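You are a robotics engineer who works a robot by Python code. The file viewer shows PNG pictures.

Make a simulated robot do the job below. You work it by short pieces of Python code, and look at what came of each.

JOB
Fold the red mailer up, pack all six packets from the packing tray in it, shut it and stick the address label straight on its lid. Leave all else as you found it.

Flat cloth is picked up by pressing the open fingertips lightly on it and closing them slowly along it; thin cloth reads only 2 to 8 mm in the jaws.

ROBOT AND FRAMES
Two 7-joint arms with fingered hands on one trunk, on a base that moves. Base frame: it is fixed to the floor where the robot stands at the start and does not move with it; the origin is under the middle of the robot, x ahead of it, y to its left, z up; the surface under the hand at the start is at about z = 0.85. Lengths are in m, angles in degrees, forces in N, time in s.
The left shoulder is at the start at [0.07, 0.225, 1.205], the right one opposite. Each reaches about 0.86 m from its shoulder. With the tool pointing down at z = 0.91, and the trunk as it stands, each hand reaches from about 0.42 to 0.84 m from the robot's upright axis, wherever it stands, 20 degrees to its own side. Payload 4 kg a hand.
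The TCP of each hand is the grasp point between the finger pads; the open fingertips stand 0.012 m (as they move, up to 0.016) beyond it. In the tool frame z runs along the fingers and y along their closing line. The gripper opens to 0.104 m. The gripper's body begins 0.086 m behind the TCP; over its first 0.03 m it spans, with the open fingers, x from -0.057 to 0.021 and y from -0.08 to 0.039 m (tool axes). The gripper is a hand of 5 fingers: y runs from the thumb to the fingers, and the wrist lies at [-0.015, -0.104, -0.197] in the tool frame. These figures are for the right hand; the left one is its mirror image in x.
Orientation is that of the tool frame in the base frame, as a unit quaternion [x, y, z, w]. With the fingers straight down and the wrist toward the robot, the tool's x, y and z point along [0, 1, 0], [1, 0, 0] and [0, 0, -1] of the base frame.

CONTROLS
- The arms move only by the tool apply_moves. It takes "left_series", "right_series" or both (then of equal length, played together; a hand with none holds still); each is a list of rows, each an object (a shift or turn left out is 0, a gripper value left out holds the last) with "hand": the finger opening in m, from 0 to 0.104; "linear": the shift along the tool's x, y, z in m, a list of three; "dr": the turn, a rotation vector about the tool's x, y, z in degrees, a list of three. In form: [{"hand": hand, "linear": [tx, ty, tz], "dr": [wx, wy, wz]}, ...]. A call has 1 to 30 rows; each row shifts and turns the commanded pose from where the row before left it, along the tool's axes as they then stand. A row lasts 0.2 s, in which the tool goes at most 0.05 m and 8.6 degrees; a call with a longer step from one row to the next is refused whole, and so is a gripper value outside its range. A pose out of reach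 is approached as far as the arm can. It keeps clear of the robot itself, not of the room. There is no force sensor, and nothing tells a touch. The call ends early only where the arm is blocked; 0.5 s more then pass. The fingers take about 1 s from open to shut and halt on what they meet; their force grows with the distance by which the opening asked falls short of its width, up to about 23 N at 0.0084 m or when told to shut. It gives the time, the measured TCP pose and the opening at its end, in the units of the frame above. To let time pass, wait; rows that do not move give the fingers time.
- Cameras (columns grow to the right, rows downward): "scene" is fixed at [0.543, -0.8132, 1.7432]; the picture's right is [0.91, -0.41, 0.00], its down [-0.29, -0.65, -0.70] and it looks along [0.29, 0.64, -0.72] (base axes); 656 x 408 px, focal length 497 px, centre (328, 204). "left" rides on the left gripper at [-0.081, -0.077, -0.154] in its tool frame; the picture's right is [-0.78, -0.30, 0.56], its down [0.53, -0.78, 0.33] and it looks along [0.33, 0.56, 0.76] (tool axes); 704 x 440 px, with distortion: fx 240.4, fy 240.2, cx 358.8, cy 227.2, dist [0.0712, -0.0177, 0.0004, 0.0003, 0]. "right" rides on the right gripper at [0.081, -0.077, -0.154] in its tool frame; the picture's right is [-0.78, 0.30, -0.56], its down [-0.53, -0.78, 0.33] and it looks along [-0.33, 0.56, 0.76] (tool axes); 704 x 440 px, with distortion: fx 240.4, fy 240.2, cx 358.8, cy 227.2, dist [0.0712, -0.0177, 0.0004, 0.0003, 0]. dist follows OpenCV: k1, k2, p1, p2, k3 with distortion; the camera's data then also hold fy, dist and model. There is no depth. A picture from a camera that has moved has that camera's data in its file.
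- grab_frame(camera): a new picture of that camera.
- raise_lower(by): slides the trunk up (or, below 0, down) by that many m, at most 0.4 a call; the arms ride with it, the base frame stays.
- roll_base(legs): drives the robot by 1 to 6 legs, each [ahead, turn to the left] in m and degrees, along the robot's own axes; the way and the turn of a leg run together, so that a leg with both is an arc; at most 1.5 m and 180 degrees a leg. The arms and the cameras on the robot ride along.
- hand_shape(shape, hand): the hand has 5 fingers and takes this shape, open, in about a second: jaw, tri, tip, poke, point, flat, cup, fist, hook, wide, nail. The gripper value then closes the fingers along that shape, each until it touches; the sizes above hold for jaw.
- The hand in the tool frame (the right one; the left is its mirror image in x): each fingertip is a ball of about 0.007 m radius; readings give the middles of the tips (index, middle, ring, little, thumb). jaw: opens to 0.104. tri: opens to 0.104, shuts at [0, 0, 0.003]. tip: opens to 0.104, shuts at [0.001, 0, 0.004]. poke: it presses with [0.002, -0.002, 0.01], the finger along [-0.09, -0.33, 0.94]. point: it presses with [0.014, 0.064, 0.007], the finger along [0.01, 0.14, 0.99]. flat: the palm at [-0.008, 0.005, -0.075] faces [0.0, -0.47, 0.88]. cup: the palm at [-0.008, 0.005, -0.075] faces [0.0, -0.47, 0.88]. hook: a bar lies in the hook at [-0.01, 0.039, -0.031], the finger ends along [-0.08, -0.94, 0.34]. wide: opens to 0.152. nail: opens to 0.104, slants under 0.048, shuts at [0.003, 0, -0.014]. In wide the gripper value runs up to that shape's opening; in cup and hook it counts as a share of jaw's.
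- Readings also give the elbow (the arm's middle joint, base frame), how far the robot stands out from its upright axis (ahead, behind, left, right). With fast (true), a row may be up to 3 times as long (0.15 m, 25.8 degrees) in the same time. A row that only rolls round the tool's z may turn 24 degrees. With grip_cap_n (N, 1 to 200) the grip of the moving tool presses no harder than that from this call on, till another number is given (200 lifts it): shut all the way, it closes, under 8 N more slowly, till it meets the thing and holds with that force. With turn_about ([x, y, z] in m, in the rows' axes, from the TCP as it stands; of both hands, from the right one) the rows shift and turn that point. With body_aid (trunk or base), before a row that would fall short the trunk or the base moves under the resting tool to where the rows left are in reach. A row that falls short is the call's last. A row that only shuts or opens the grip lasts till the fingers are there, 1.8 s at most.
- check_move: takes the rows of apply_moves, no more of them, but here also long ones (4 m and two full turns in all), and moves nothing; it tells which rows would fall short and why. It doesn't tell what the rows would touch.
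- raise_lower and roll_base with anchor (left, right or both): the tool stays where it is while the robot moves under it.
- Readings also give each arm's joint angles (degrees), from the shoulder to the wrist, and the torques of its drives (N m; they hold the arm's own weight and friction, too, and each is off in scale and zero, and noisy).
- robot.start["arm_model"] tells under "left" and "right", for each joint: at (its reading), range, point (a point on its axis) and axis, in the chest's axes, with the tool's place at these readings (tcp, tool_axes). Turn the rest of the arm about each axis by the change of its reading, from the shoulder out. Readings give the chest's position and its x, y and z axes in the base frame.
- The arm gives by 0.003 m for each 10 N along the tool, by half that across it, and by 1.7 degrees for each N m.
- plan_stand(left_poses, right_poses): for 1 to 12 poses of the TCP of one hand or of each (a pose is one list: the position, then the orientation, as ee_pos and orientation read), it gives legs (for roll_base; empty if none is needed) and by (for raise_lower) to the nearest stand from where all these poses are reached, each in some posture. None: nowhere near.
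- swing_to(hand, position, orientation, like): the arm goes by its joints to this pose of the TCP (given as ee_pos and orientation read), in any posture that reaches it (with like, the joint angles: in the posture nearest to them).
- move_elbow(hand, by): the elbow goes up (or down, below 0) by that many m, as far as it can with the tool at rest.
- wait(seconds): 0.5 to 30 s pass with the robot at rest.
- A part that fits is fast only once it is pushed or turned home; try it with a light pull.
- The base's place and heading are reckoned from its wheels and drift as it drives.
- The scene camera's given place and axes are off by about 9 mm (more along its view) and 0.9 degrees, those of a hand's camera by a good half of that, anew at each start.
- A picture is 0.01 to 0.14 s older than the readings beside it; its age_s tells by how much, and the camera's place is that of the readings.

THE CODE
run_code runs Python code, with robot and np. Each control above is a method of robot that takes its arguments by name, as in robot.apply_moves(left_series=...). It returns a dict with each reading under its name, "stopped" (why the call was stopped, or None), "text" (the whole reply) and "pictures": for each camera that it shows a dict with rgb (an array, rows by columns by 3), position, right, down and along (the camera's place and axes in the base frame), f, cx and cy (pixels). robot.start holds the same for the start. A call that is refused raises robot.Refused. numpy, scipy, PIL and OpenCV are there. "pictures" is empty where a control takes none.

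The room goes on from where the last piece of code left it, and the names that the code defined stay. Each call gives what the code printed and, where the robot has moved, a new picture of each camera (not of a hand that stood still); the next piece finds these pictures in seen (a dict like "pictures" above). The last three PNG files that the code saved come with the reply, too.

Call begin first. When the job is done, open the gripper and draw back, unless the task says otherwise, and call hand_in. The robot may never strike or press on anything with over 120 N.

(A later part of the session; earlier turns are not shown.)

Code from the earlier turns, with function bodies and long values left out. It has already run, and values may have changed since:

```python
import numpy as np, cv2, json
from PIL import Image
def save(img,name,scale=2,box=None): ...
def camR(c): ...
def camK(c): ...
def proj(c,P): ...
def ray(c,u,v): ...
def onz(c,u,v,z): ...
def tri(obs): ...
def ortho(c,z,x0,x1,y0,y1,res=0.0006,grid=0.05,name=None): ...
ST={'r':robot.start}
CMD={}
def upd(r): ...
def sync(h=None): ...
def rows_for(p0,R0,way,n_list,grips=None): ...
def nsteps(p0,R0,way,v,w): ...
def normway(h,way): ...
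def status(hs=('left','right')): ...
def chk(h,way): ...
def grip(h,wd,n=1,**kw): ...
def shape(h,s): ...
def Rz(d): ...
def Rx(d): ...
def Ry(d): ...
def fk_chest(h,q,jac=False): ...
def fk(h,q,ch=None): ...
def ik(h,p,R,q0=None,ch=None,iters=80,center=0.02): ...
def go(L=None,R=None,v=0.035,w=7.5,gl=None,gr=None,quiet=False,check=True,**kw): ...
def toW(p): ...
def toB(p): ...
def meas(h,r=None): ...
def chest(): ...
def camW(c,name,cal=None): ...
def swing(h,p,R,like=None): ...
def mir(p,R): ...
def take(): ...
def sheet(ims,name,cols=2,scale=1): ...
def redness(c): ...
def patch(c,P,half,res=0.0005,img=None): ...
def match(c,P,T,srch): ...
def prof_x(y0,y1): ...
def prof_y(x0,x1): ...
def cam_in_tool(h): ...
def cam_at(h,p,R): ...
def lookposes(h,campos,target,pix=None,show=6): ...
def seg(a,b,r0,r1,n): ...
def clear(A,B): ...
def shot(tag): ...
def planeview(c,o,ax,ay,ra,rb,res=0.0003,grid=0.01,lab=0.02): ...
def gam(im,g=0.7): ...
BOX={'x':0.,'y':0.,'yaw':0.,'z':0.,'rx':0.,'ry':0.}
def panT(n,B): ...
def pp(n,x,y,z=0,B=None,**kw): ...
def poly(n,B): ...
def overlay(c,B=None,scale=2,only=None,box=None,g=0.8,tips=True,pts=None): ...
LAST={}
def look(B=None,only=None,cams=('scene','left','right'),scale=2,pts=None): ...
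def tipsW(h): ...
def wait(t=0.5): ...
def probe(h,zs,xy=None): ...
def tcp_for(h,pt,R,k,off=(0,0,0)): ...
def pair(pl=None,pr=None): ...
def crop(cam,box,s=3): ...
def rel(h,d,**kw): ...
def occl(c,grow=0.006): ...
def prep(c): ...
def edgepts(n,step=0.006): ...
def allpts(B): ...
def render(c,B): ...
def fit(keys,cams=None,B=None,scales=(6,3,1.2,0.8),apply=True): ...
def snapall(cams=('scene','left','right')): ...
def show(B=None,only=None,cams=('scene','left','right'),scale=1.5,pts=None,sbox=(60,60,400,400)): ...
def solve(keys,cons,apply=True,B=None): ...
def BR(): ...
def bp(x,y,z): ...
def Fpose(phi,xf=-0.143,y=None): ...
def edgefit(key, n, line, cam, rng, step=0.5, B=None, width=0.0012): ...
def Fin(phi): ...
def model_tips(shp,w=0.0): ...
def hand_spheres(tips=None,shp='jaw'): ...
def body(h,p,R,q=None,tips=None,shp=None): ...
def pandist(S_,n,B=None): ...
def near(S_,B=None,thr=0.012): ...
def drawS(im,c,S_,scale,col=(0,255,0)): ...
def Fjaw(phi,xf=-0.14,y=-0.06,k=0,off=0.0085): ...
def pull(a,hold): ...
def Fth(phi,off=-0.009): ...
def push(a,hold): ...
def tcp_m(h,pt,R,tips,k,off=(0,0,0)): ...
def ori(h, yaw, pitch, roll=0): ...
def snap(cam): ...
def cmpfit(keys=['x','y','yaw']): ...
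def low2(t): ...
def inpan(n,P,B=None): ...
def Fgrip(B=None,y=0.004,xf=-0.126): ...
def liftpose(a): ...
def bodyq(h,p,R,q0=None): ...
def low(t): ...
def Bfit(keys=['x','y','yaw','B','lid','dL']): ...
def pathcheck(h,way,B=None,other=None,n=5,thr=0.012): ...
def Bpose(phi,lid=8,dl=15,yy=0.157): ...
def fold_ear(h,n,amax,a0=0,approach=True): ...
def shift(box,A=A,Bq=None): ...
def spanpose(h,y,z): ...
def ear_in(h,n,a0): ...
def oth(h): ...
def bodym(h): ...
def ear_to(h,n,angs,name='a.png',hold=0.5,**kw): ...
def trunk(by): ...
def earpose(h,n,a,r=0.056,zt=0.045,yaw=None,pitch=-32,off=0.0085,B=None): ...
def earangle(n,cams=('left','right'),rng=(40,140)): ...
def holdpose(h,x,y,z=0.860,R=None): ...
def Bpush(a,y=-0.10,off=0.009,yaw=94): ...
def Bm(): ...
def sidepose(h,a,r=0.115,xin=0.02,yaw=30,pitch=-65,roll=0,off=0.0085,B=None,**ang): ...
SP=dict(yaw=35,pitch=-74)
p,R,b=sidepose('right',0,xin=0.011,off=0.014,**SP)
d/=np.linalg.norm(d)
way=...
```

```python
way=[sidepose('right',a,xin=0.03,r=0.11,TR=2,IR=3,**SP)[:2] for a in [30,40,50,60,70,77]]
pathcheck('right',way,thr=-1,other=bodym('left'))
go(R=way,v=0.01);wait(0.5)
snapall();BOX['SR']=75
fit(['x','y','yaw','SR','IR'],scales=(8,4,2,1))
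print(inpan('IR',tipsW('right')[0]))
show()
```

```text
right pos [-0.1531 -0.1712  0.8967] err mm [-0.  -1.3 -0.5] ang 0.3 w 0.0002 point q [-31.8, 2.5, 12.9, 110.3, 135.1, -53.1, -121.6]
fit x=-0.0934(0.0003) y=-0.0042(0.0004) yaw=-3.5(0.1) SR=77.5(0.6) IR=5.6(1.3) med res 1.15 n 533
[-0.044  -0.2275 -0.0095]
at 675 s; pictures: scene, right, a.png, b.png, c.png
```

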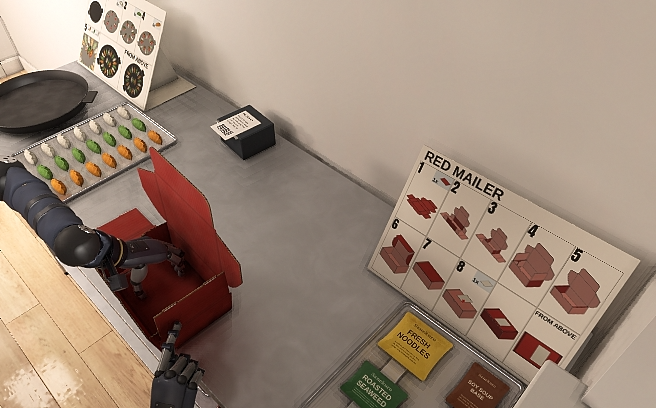

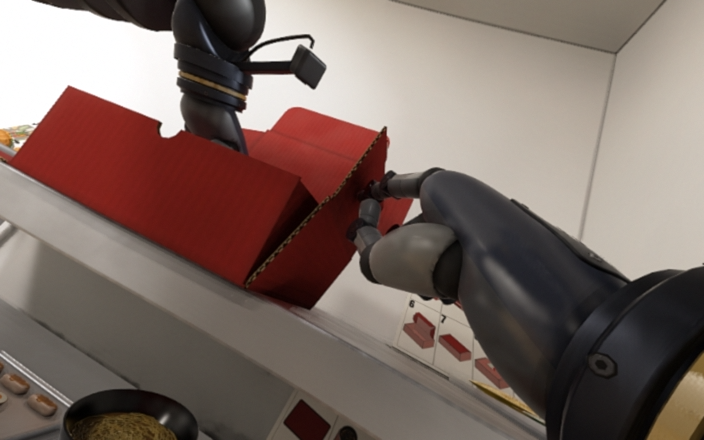

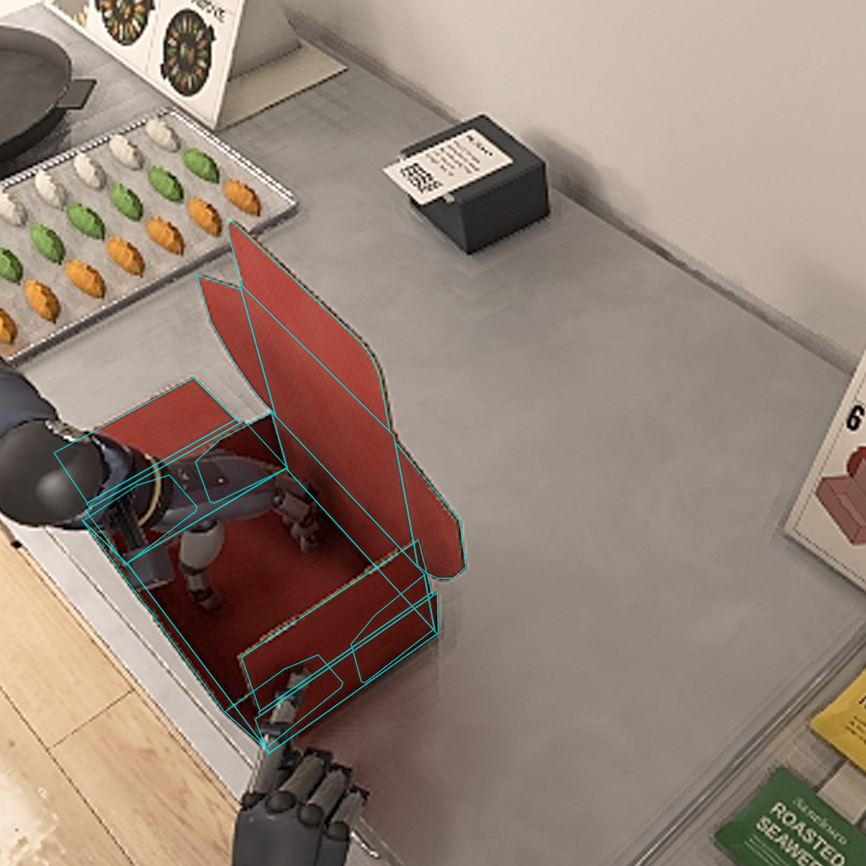

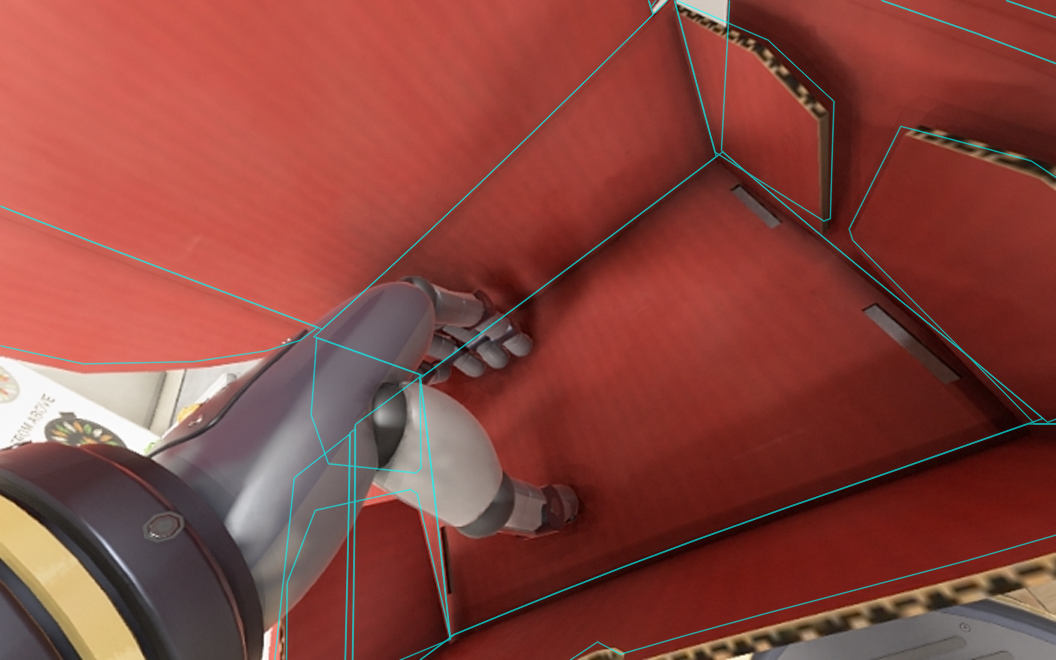

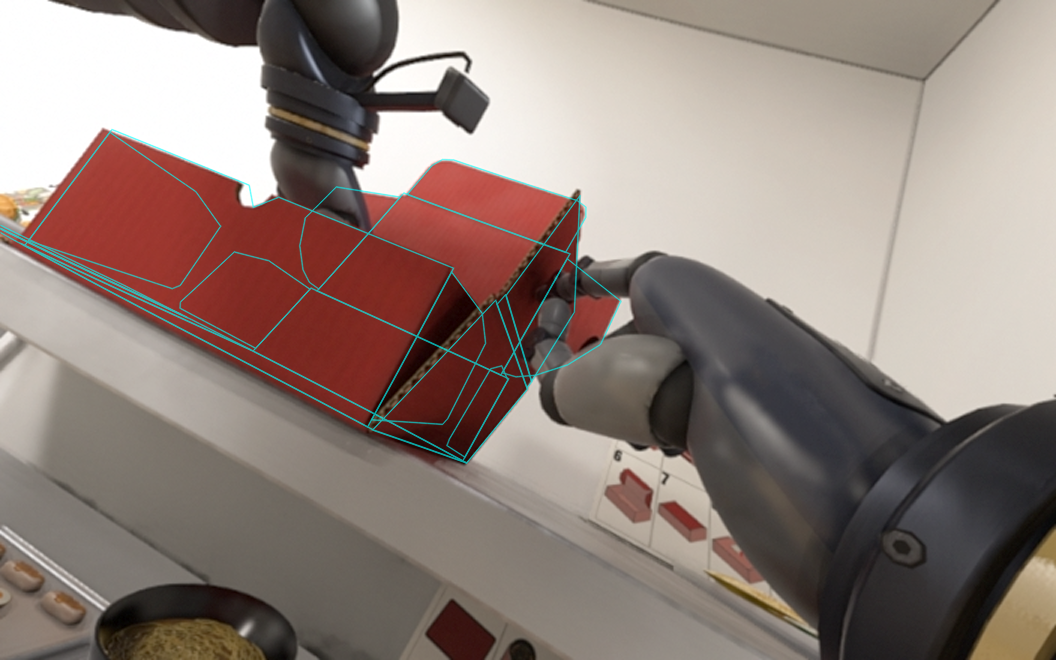

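```python
way=[sidepose('right',a,xin=xi,r=r_,off=of,TR=0,IR=0,**SP)[:2] for a,xi,r_,of in [(78,0.035,0.09,0.0085),(80,0.045,0.068,0.0085),(86,0.045,0.066,0.0085),(91,0.045,0.066,0.0075)]]
pathcheck('right',way,thr=-0.002,other=bodym('left'),B=dict(BOX,SR=91))
go(R=way,v=0.008);wait(25)
snapall();BOX.update(SR=90,TR=1,IR=2)
fit(['x','y','yaw','SR','IR','F'],scales=(8,4,2,1))
print(inpan('SR',tipsW('right')[0]))
show(cams=('left','right'))
```

```text
right pos [-0.1414 -0.1465  0.8597] err mm [-0.2  1.1  3.7] ang 0.8 w 0.0002 point q [-27.8, -0.7, 10.9, 101.5, 134.7, -56.8, -127.2]
fit x=-0.0925(0.0003) y=-0.0044(0.0004) yaw=-3.3(0.1) SR=93.7(1.6) IR=-5.9(2.8) F=76.6(0.3) med res 0.86 n 553
[-0.0363 -0.199  -0.0113]
at 702 s; pictures: scene, right, a.png, b.png
```

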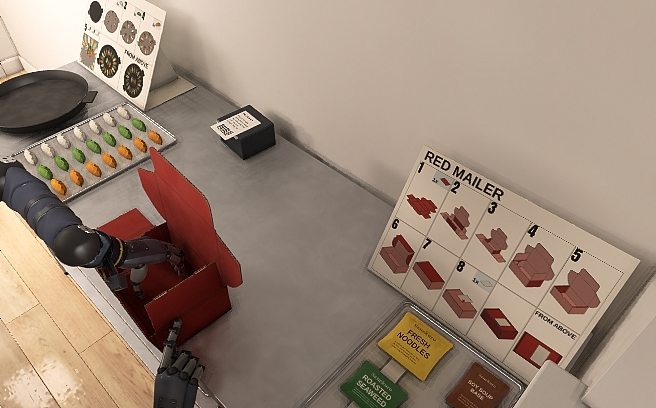

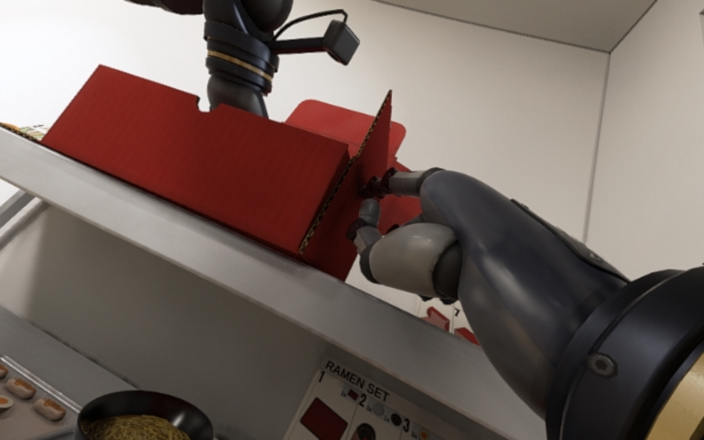

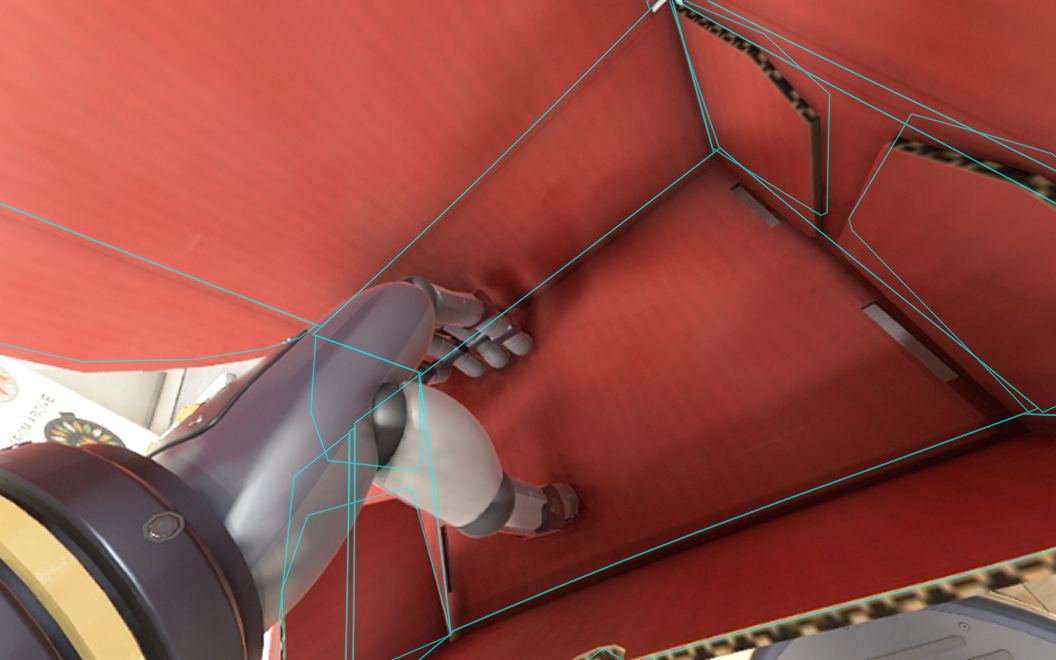

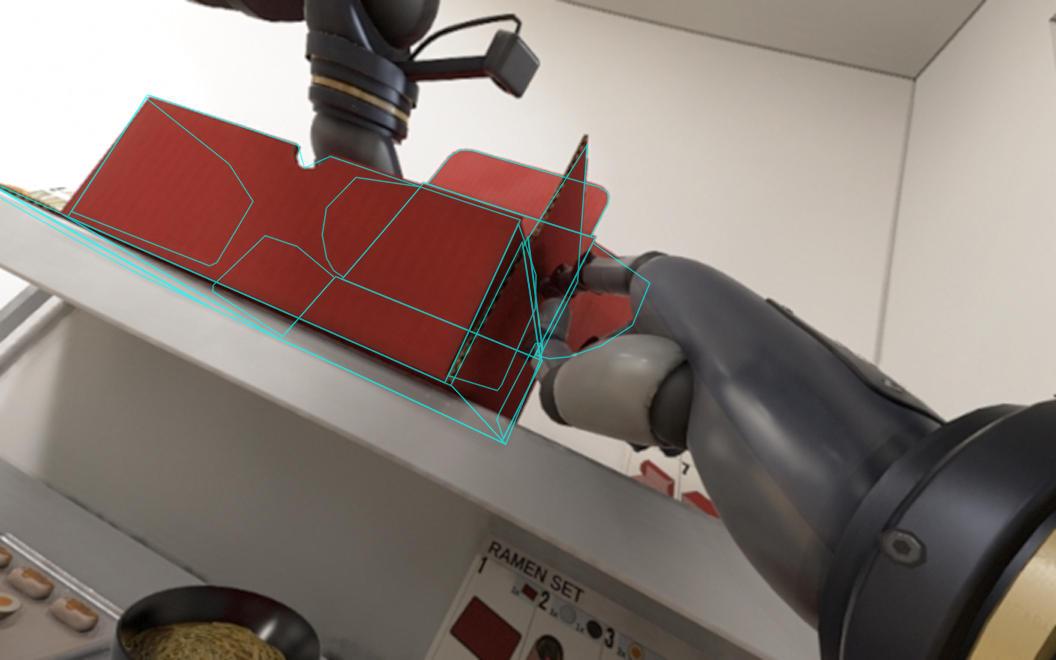

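```python
status();print(ST['r']['right_fingertips']);print(tipsW('right'));print(tipsW('left'))
print(near(bodym('right'),thr=0.01))
B2=dict(BOX)
fit(['x','y','yaw','z','rx','ry','SR','F','B'],scales=(8,4,2,1),B=dict(BOX,IR=1,TR=1),apply=False)
crop('right',(250,100,480,330),4) if False else None
Image.fromarray(cv2.resize(gam(LAST['right']['rgb'],0.6)[80:330,230:500],None,fx=4,fy=4,interpolation=cv2.INTER_CUBIC)).save('a.png')
```

```text
left pos [-0.0902  0.0247  0.864 ] err mm [ 0.5 -1.1 10.3] ang 0.6 w 0.0733 wide q [53.6, 25.3, -83.4, 118.2, 19.3, -92.9, 83.3]
right pos [-0.1428 -0.1467  0.8651] err mm [-1.7  1.   9.1] ang 1.9 w 0.0002 point q [-27.7, -0.9, 10.9, 101.9, 135.3, -57.1, -127.0]
[[0.0143, 0.0687, -0.0007], [-0.0098, -0.0068, -0.0582], [-0.0231, -0.0103, -0.062], [-0.0369, -0.0091, -0.066], [0.018, 0.0312, -0.027]]
[[-0.1361 -0.1266  0.932 ]
 [-0.1871 -0.1856  0.8728]
 [-0.1839 -0.1993  0.8701]
 [-0.1797 -0.2129  0.8721]
 [-0.1678 -0.1414  0.9022]]
[[-0.0483  0.0152  0.8602]
 [-0.0449  0.0333  0.8614]
 [-0.0418  0.0492  0.8641]
 [-0.0402  0.0644  0.8778]
 [-0.1365  0.0287  0.8609]]
['eFR -0#35', 'SR 3#35', 'TR 3#35', 'IR 4#35']
fit x=-0.0951(0.0005) y=-0.0095(0.0005) yaw=-2.7(0.1) z=0.0087(0.0002) rx=0.1(0.1) ry=-8.0(0.1) SR=92.6(0.4) F=85.0(0.4) B=80.5(0.2) med res 0.85 n 709
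at 702 s; pictures: a.png
```

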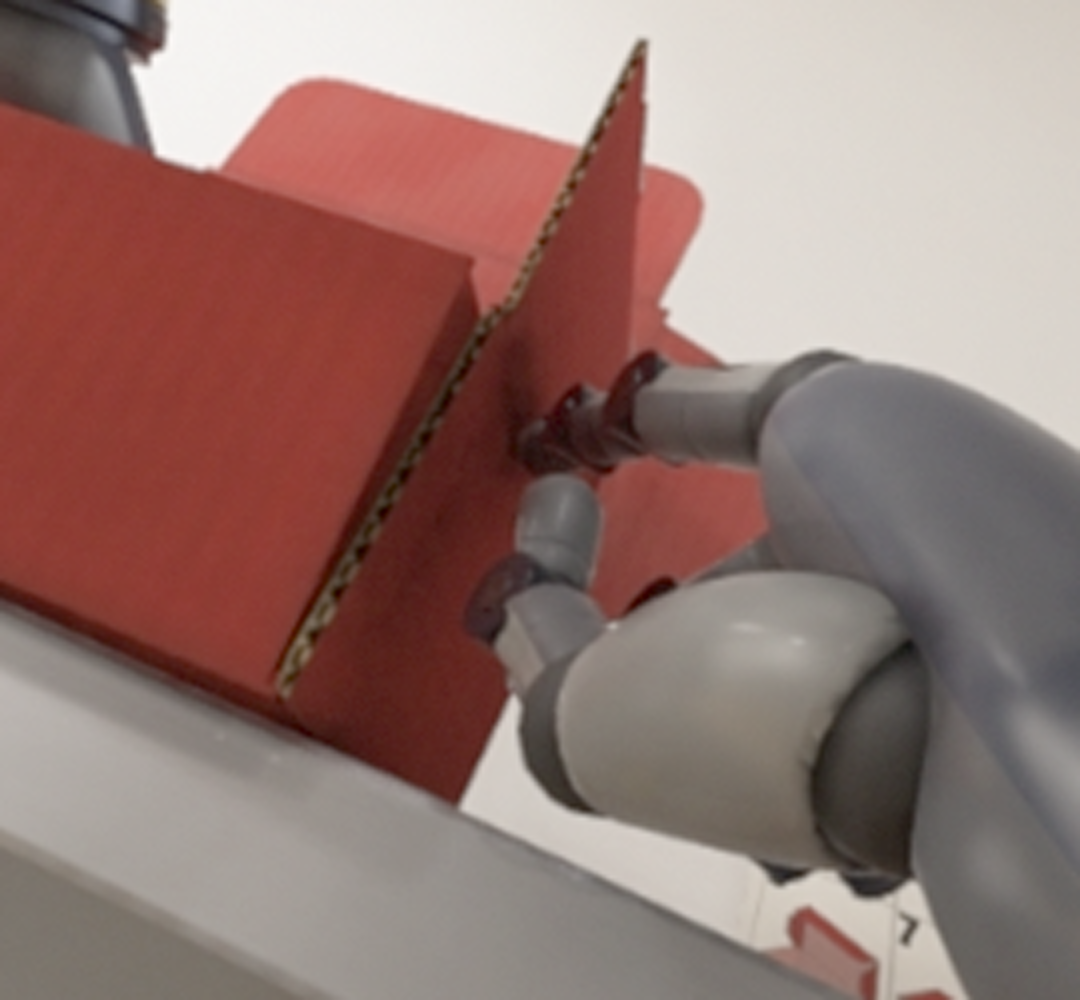

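```python
p,R=CMD['right']
go(R=[(p+[0,-0.003,0.012],R),(p+[0,-0.02,0.014],R),(p+[-0.01,-0.05,0.014],R)],v=0.008);wait(1)
print(ST['r']['right_fingertips'][0])
snapall();BOX.update(SR=76,TR=1,IR=1,F=80)
fit(['x','y','yaw','SR','IR','F','B'],scales=(10,6,3,1))
fit(['x','y','yaw','z','rx','ry','SR','F','B'],scales=(4,2,1),apply=False)
show()
```

```text
right pos [-0.1508 -0.1982  0.8694] err mm [ 0.4 -0.5 -0.6] ang 0.1 w 0.096 point q [-29.3, 3.9, 15.9, 102.9, 137.6, -58.4, -123.1]
[0.0146, 0.0619, -0.0003]
fit x=-0.0947(0.0004) y=-0.0032(0.0004) yaw=-3.5(0.1) SR=56.2(0.4) IR=45.3(0.8) F=79.6(0.3) B=87.1(0.1) med res 0.80 n 640
fit x=-0.0955(0.0004) y=-0.0059(0.0005) yaw=-3.2(0.1) z=0.0050(0.0003) rx=-0.0(0.1) ry=-4.6(0.1) SR=54.8(0.5) F=83.9(0.3) B=83.0(0.2) med res 0.75 n 704
at 706 s; pictures: scene, right, a.png, b.png, c.png
```

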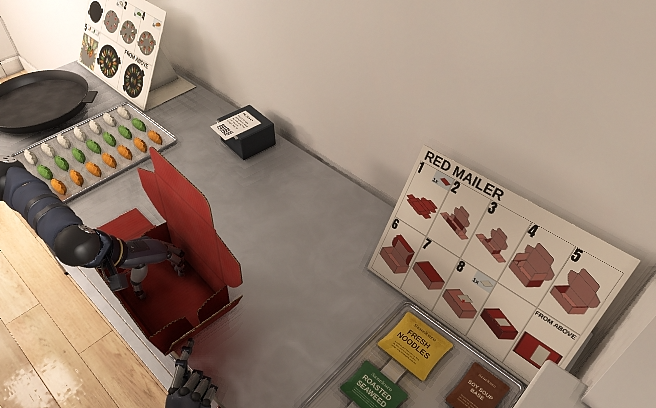

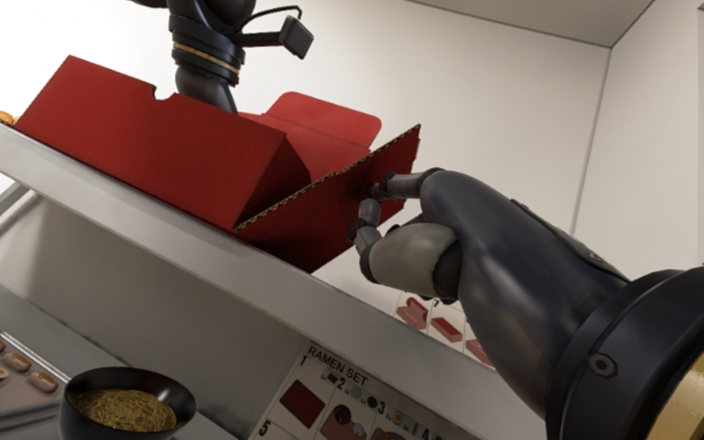

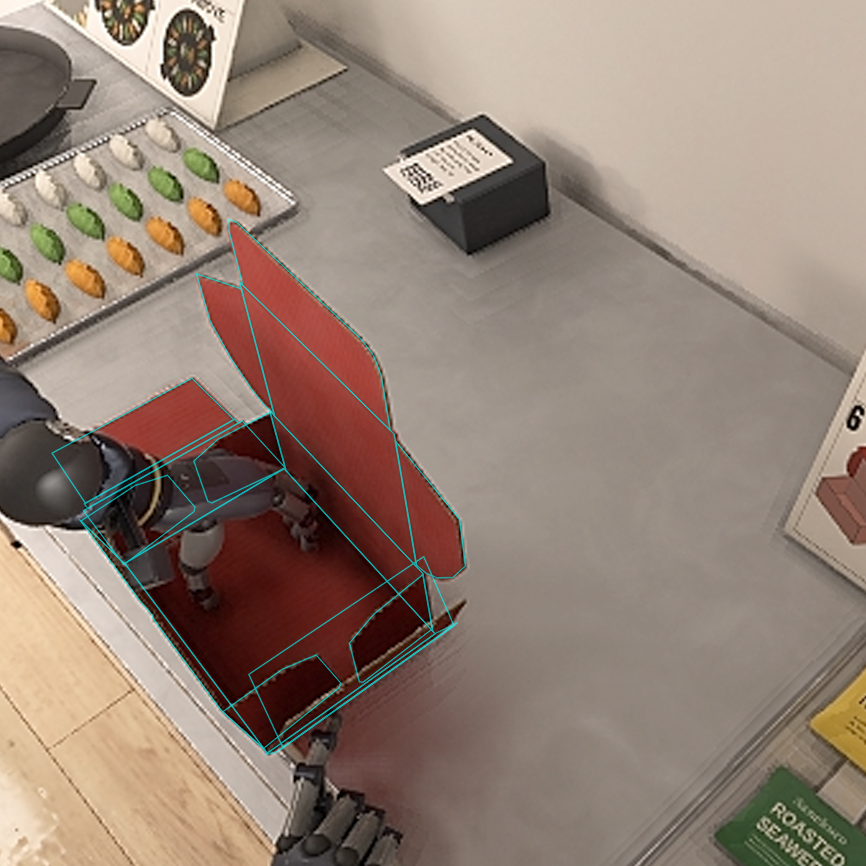

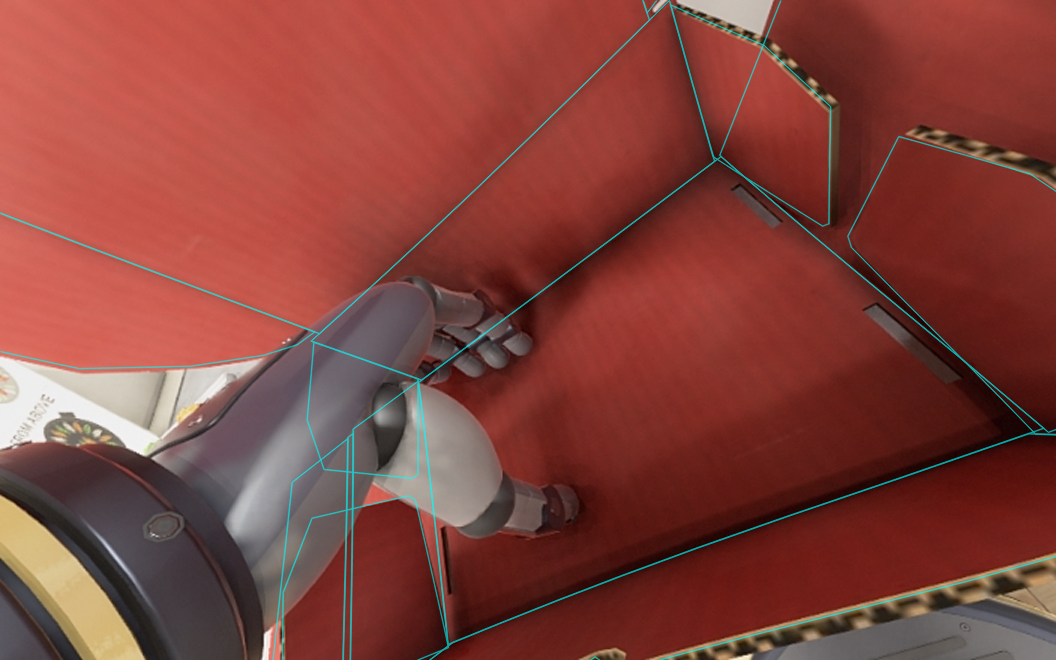

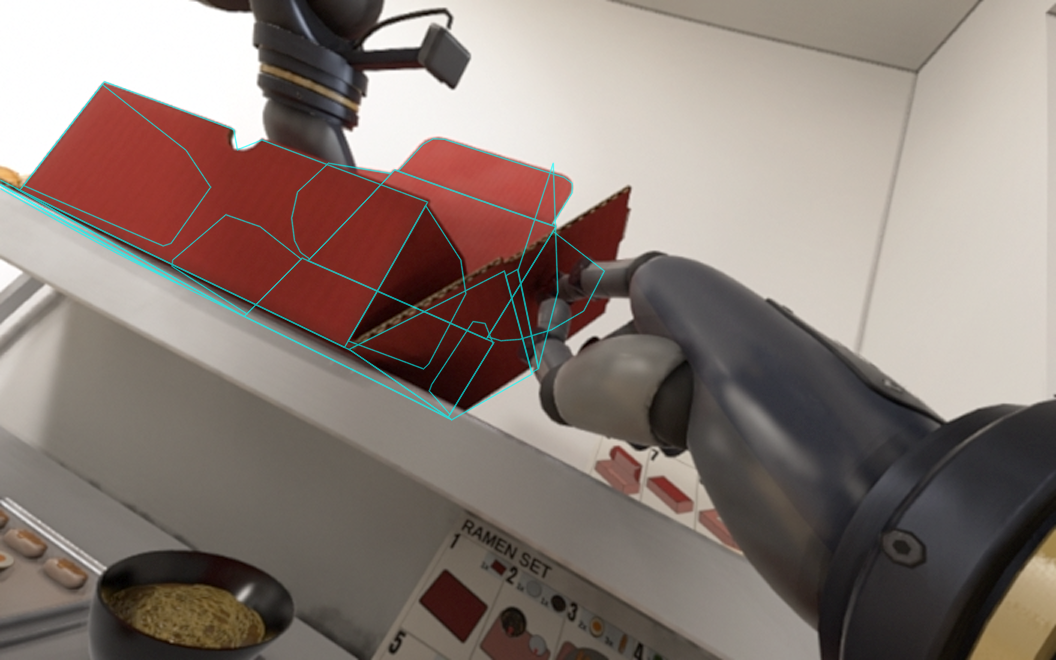

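```python
BOX.update(SR=62,TR=1,IR=1,F=80)
fit(['x','y','yaw','SR'],scales=(6,3,1));print(inpan('IR',tipsW('right')[0]))
def rollpose(h,S,phi,yaw,pitch,s=0.058,x=-0.02,off=0.0085,roll=0,k=0):
    K=h[0].upper();s_=1 if h=='left' else -1;b=dict(BOX);b['S'+K]=S;b['T'+K]=phi/2;b['I'+K]=phi/2
    R=BR()@ori(h,yaw,pitch,roll)
    return tcp_for(h,pp('I'+K,x,s_*(0.2028+s),-off,B=b),R,k),R,b
HL=holdpose('left',0.003,0.042,0.86,R=BR()@ori('left',22,0))
SL_,e,mg=bodyq('left',*HL);print('holder',e,mg,near(SL_,thr=0.012))
for S,phi,yaw,pitch in [(62,2,50,-72),(75,6,52,-68),(88,10,55,-62),(90,30,58,-52),(90,50,62,-42),(90,70,66,-32),(90,90,70,-22),(90,105,72,-15)]:
    p,R,b=rollpose('right',S,phi,yaw,pitch)
    q,e,ea,mg=ik('right',p,R,iters=60,center=0.002);Sp=body('right',p,R,q)
    d=pandist(Sp,'IR',b);o=np.argsort(d)[:3]
    print(S,phi,np.round(p,3),'ik %.4f mg %.0f'%(e,mg),near(Sp,b,0.008),[(int(i),round(d[i]*1000,1)) for i in o],'hands %.3f'%clear(Sp,SL_),'I-left %.3f'%pandist(SL_,'IR',b).min(),'minz %.3f'%(Sp[:,2]-Sp[:,3]).min())
```

```text
fit x=-0.0952(0.0001) y=-0.0035(0.0004) yaw=-3.6(0.1) SR=59.9(0.3) med res 0.95 n 641
[-0.0379 -0.2145 -0.0113]
holder 1.7554167342883506e-16 23.73443218915324 ['base 1#35', 'B 5#62', 'table 4#35']
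62 2 [-0.13  -0.216  0.915] ik 0.0000 mg 33 ['IR 0#35'] [(35, np.float64(0.2)), (34, np.float64(8.0)), (33, np.float64(14.6))] hands 0.181 I-left 0.160 minz 0.830
75 6 [-0.13  -0.186  0.931] ik 0.0000 mg 33 ['IR 0#35'] [(35, np.float64(0.2)), (34, np.float64(9.2)), (33, np.float64(16.1))] hands 0.148 I-left 0.127 minz 0.856
88 10 [-0.13  -0.155  0.939] ik 0.0000 mg 27 ['IR 0#35'] [(35, np.float64(0.2)), (34, np.float64(10.0)), (33, np.float64(17.1))] hands 0.117 I-left 0.087 minz 0.868
90 30 [-0.132 -0.136  0.941] ik 0.0000 mg 21 ['IR 0#35'] [(35, np.float64(0.2)), (34, np.float64(10.6)), (33, np.float64(17.7))] hands 0.099 I-left 0.061 minz 0.900
90 50 [-0.132 -0.125  0.937] ik 0.0000 mg 18 ['IR 0#35'] [(35, np.float64(0.2)), (34, np.float64(10.8)), (70, np.float64(15.9))] hands 0.091 I-left 0.053 minz 0.946
90 70 [-0.131 -0.118  0.929] ik 0.0000 mg 18 ['IR 0#35'] [(35, np.float64(0.2)), (70, np.float64(10.4)), (34, np.float64(10.5))] hands 0.079 I-left 0.055 minz 0.949
90 90 [-0.128 -0.116  0.918] ik 0.0000 mg 19 ['TR 6#70', 'IR 0#35'] [(35, np.float64(0.2)), (70, np.float64(3.6)), (69, np.float64(8.5))] hands 0.073 I-left 0.047 minz 0.935
90 105 [-0.127 -0.118  0.909] ik 0.0000 mg 20 ['eFR 4#69', 'SR 6#69', 'TR 1#70', 'IR -3#70'] [(70, np.float64(-2.8)), (35, np.float64(0.2)), (69, np.float64(1.1))] hands 0.074 I-left 0.049 minz 0.919
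at 706 s; pictures: none, as the robot has not moved
```

```python
RH=BR()@ori('left',15,0)
go(L=[holdpose('left',0.003,0.03,0.868),holdpose('left',-0.002,0.04,0.868,R=RH),holdpose('left',-0.002,0.04,0.849,R=RH)],v=0.012,quiet=True)
p,R=CMD['right']
w0=rollpose('right',60,2,50,-72,off=0.025)
way=[(p+[0,-0.025,0.0],R),(w0[0]+[-0.015,-0.01,0],w0[1]),w0[:2]]
pathcheck('right',way,thr=0.006,other=bodym('left'))
go(R=way,v=0.02,quiet=True)
way=[rollpose('right',*a)[:2] for a in [(62,2,50,-72),(75,6,52,-68),(86,10,55,-62),(90,20,56,-57),(90,32,58,-50),(90,45,61,-42)]]
go(R=way,v=0.008);wait(0.5)
snapall();BOX.update(SR=90,TR=22,IR=22)
fit(['x','y','yaw','IR','F','B'],scales=(8,4,2,1));print(inpan('IR',tipsW('right')[0]),ST['r']['right_fingertips'][0])
show()
```

```text
right pos [-0.1328 -0.1293  0.9382] err mm [ 0.2 -0.1 -1.9] ang 0.3 w 0.0 point q [-12.9, 54.0, -11.9, 126.6, 106.2, -26.1, -61.4]
fit x=-0.0967(0.0002) y=-0.0054(0.0003) yaw=-3.6(0.1) IR=22.0(100.0) F=81.3(0.2) B=86.8(0.1) med res 0.67 n 536
[-0.017  -0.2622 -0.0048] [0.0142, 0.0637, 0.0001]
at 713 s; pictures: scene, right, left, a.png, b.png, c.png
```

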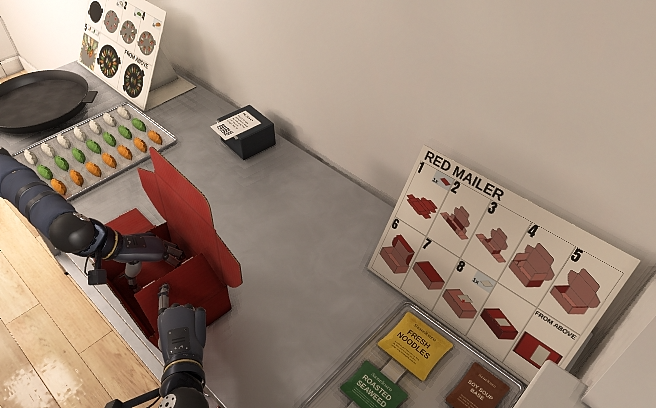

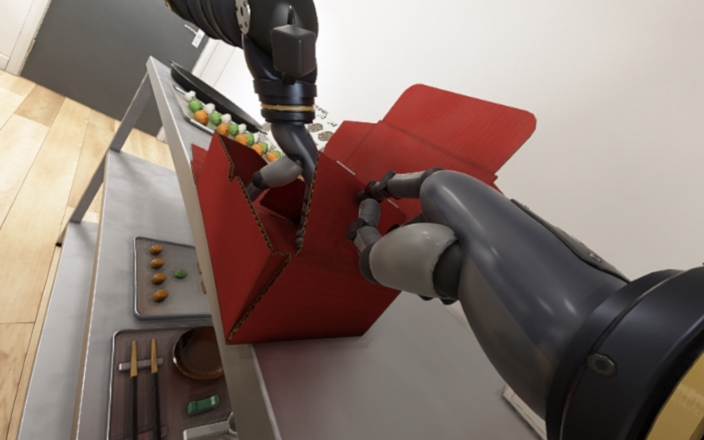

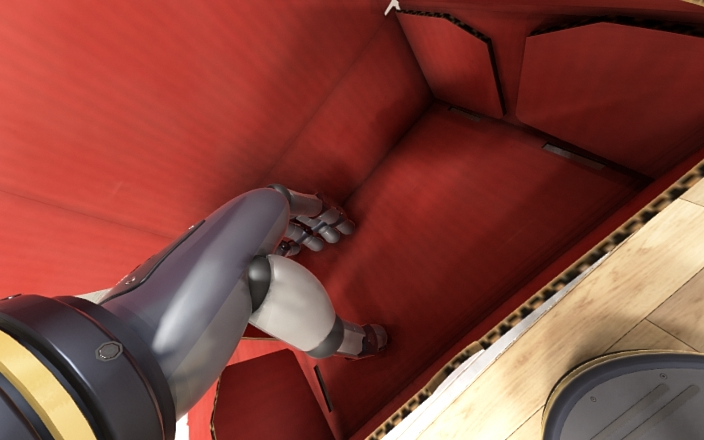

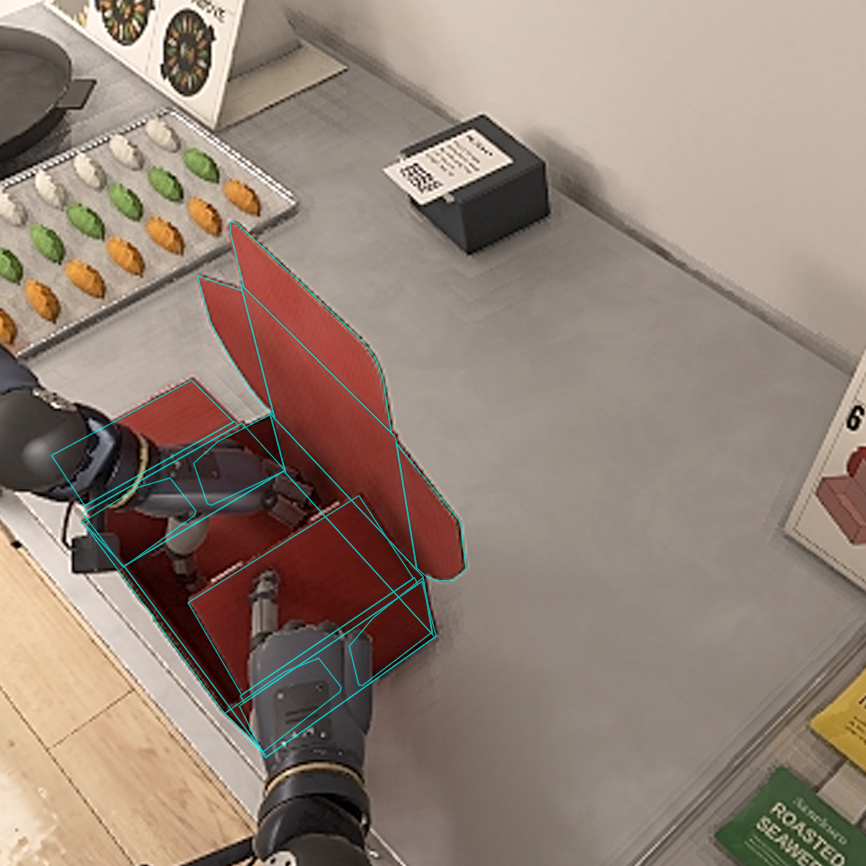

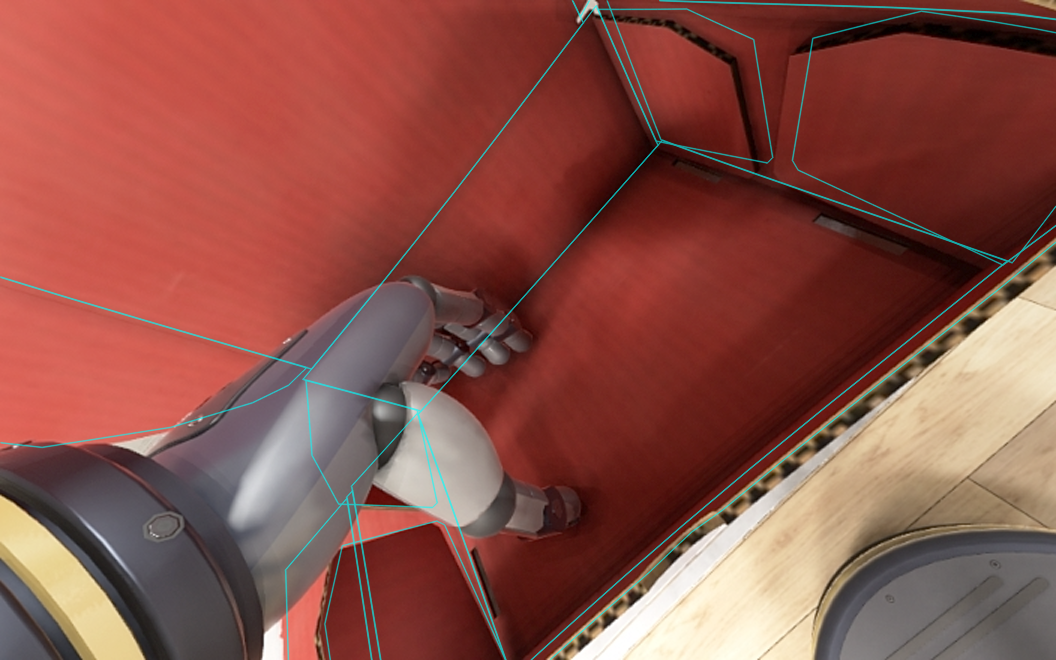

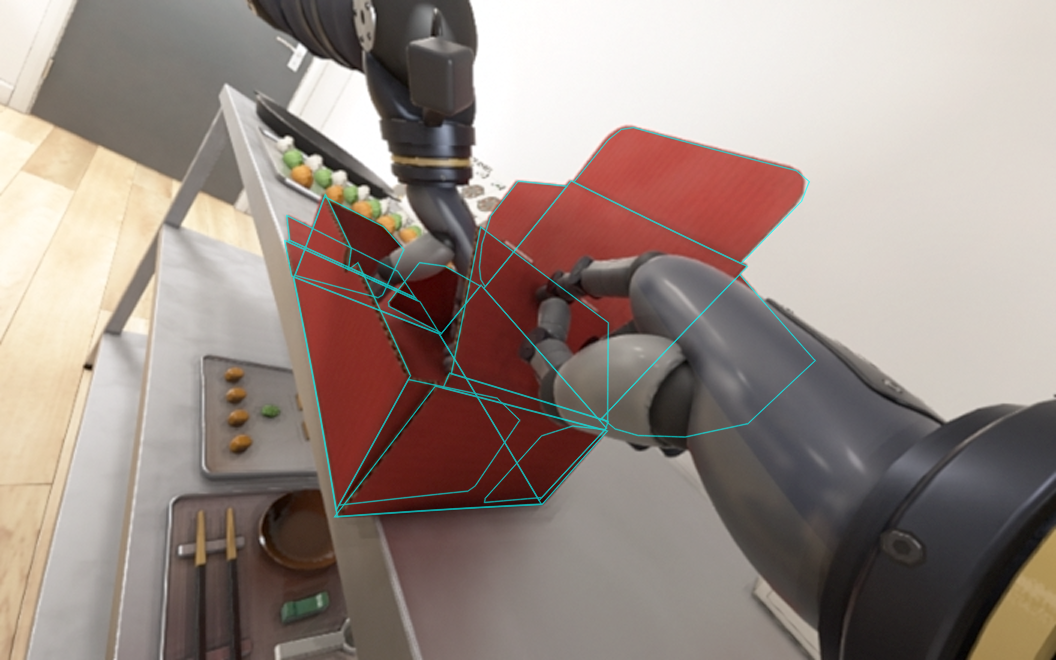

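```python
way=[rollpose('right',*a)[:2] for a in [(90,58,64,-33),(90,70,66,-25),(90,82,68,-17),(90,95,70,-10)]]
pathcheck('right',way,thr=-0.05,other=bodym('left'))
go(R=way,v=0.008);wait(0.5)
snapall();BOX.update(SR=90,TR=47,IR=47)
fit(['x','y','yaw','F','B'],scales=(4,2,1));print(inpan('IR',tipsW('right')[0]),ST['r']['right_fingertips'][0])
show()
```

```text
right pos [-0.1316 -0.1218  0.9256] err mm [0.8 0.3 0.1] ang 0.4 w 0.0 point q [22.7, 54.6, -34.8, 127.3, 73.9, -58.3, -18.7]
fit x=-0.0956(0.0002) y=-0.0036(0.0002) yaw=-3.5(0.1) F=82.8(0.4) B=86.9(0.1) med res 0.81 n 517
[-0.0207 -0.258  -0.0081] [0.0141, 0.0625, -0.0003]
at 716 s; pictures: scene, right, a.png, b.png, c.png
```

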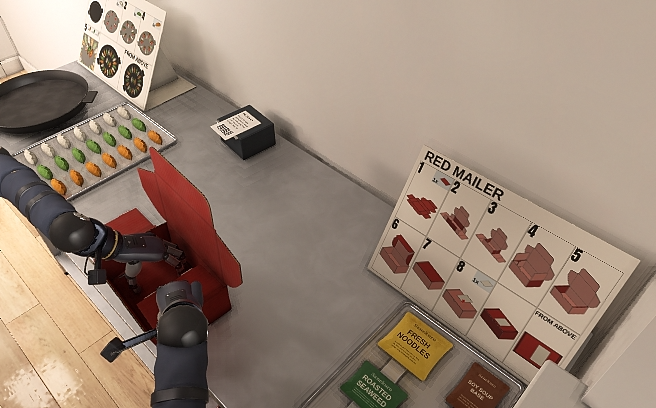

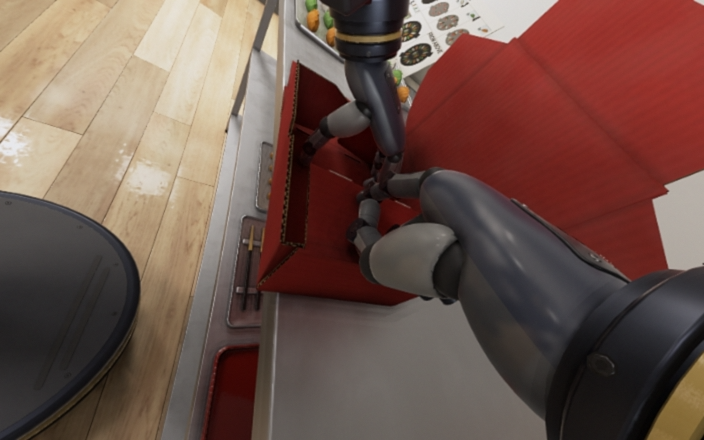

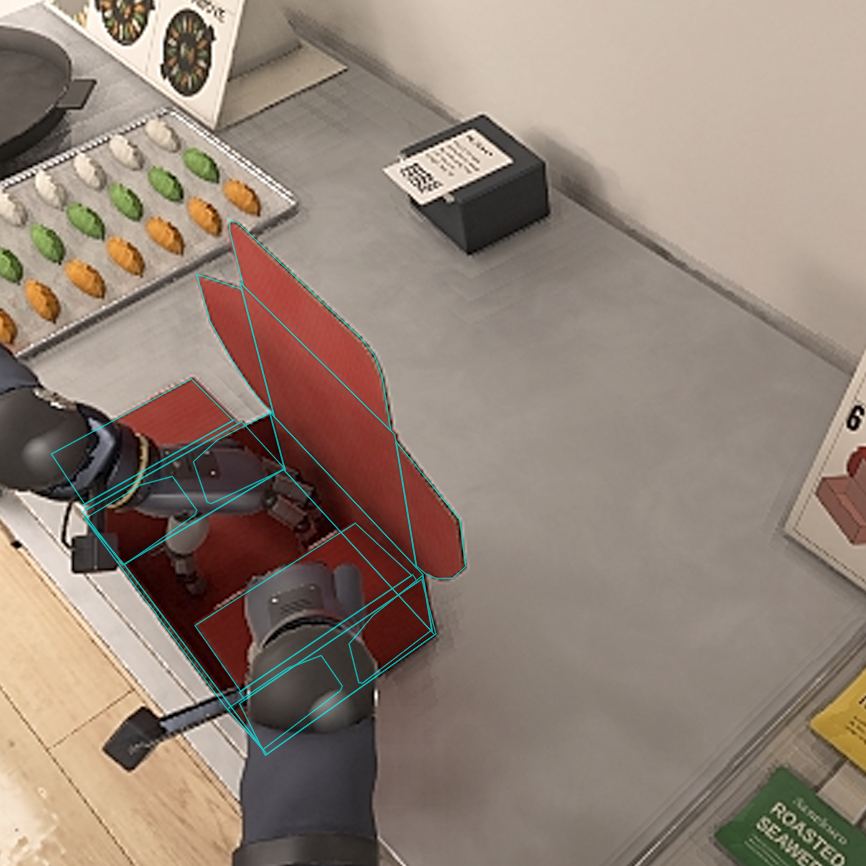

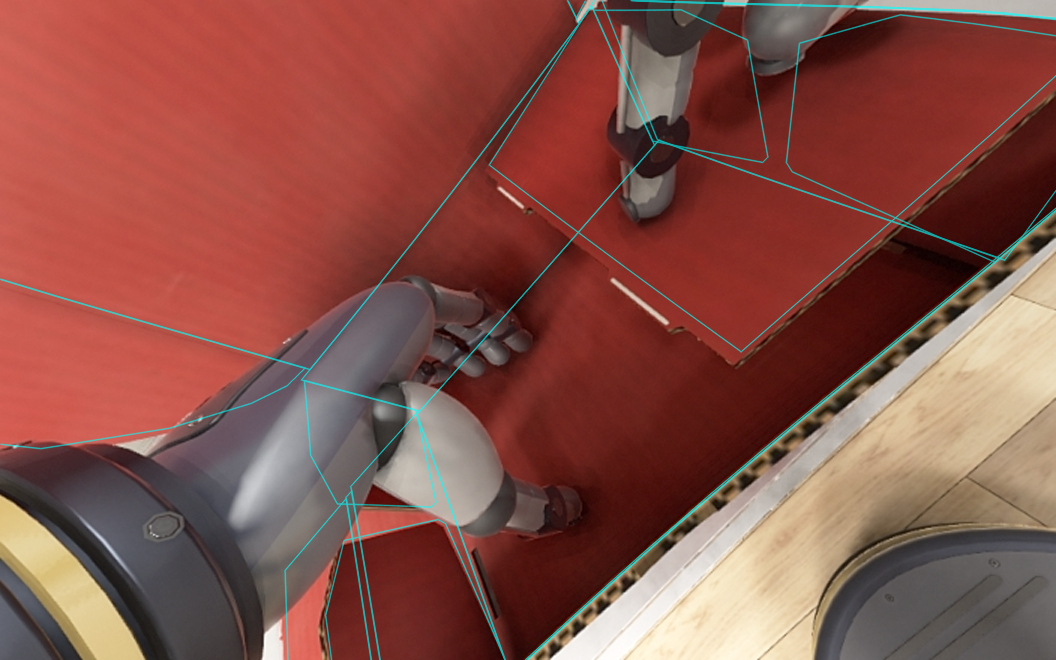

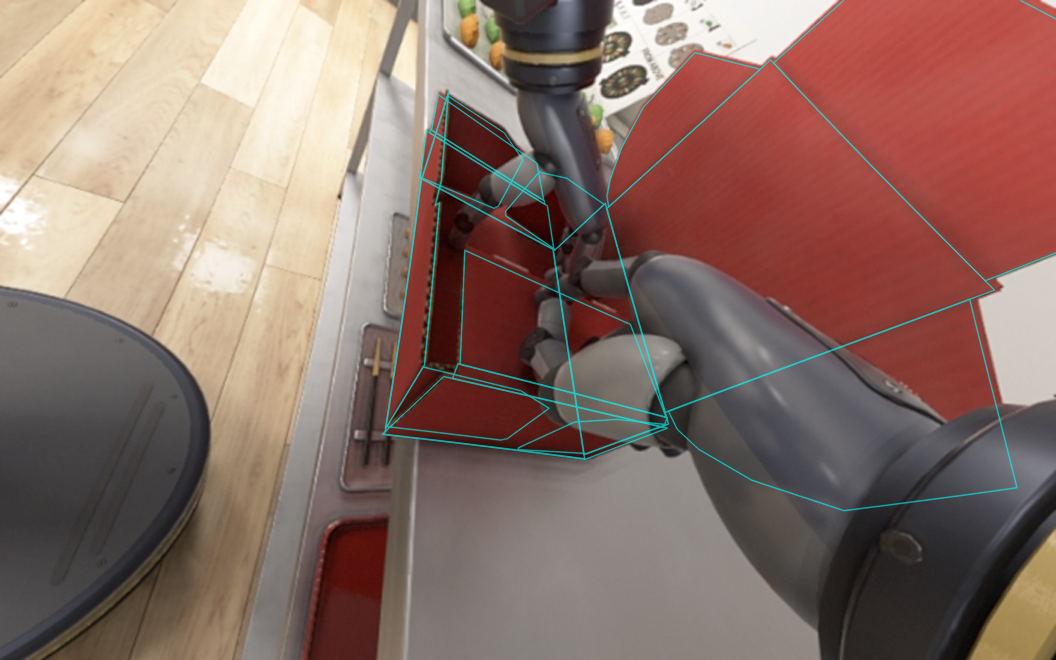

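```python
way=[rollpose('right',*a,off=o)[:2] for a,o in [((90,105,70,-8),0.0085),((90,90,70,-12),0.0085),((84,75,70,-18),0.01),((74,62,70,-25),0.012),((64,55,70,-30),0.02),((60,50,70,-30),0.045)]]
go(R=way,v=0.01);wait(0.5)
snapall();BOX.update(SR=66,TR=34,IR=34)
fit(['x','y','yaw','SR','IR'],scales=(8,4,2,1));print(inpan('IR',tipsW('right')[0]))
show()
```

```text
right pos [-0.1362 -0.2382  0.9635] err mm [-0.5 -0.8  0.2] ang 0.3 w 0.0 point q [-18.3, 69.7, 6.0, 118.1, 126.7, -46.6, -69.9]
fit x=-0.0950(0.0002) y=-0.0028(0.0005) yaw=-3.3(0.1) SR=65.2(1.6) IR=9.0(10.9) med res 0.95 n 616
[-0.0211 -0.2567 -0.0506]
at 720 s; pictures: scene, right, a.png, b.png, c.png
```

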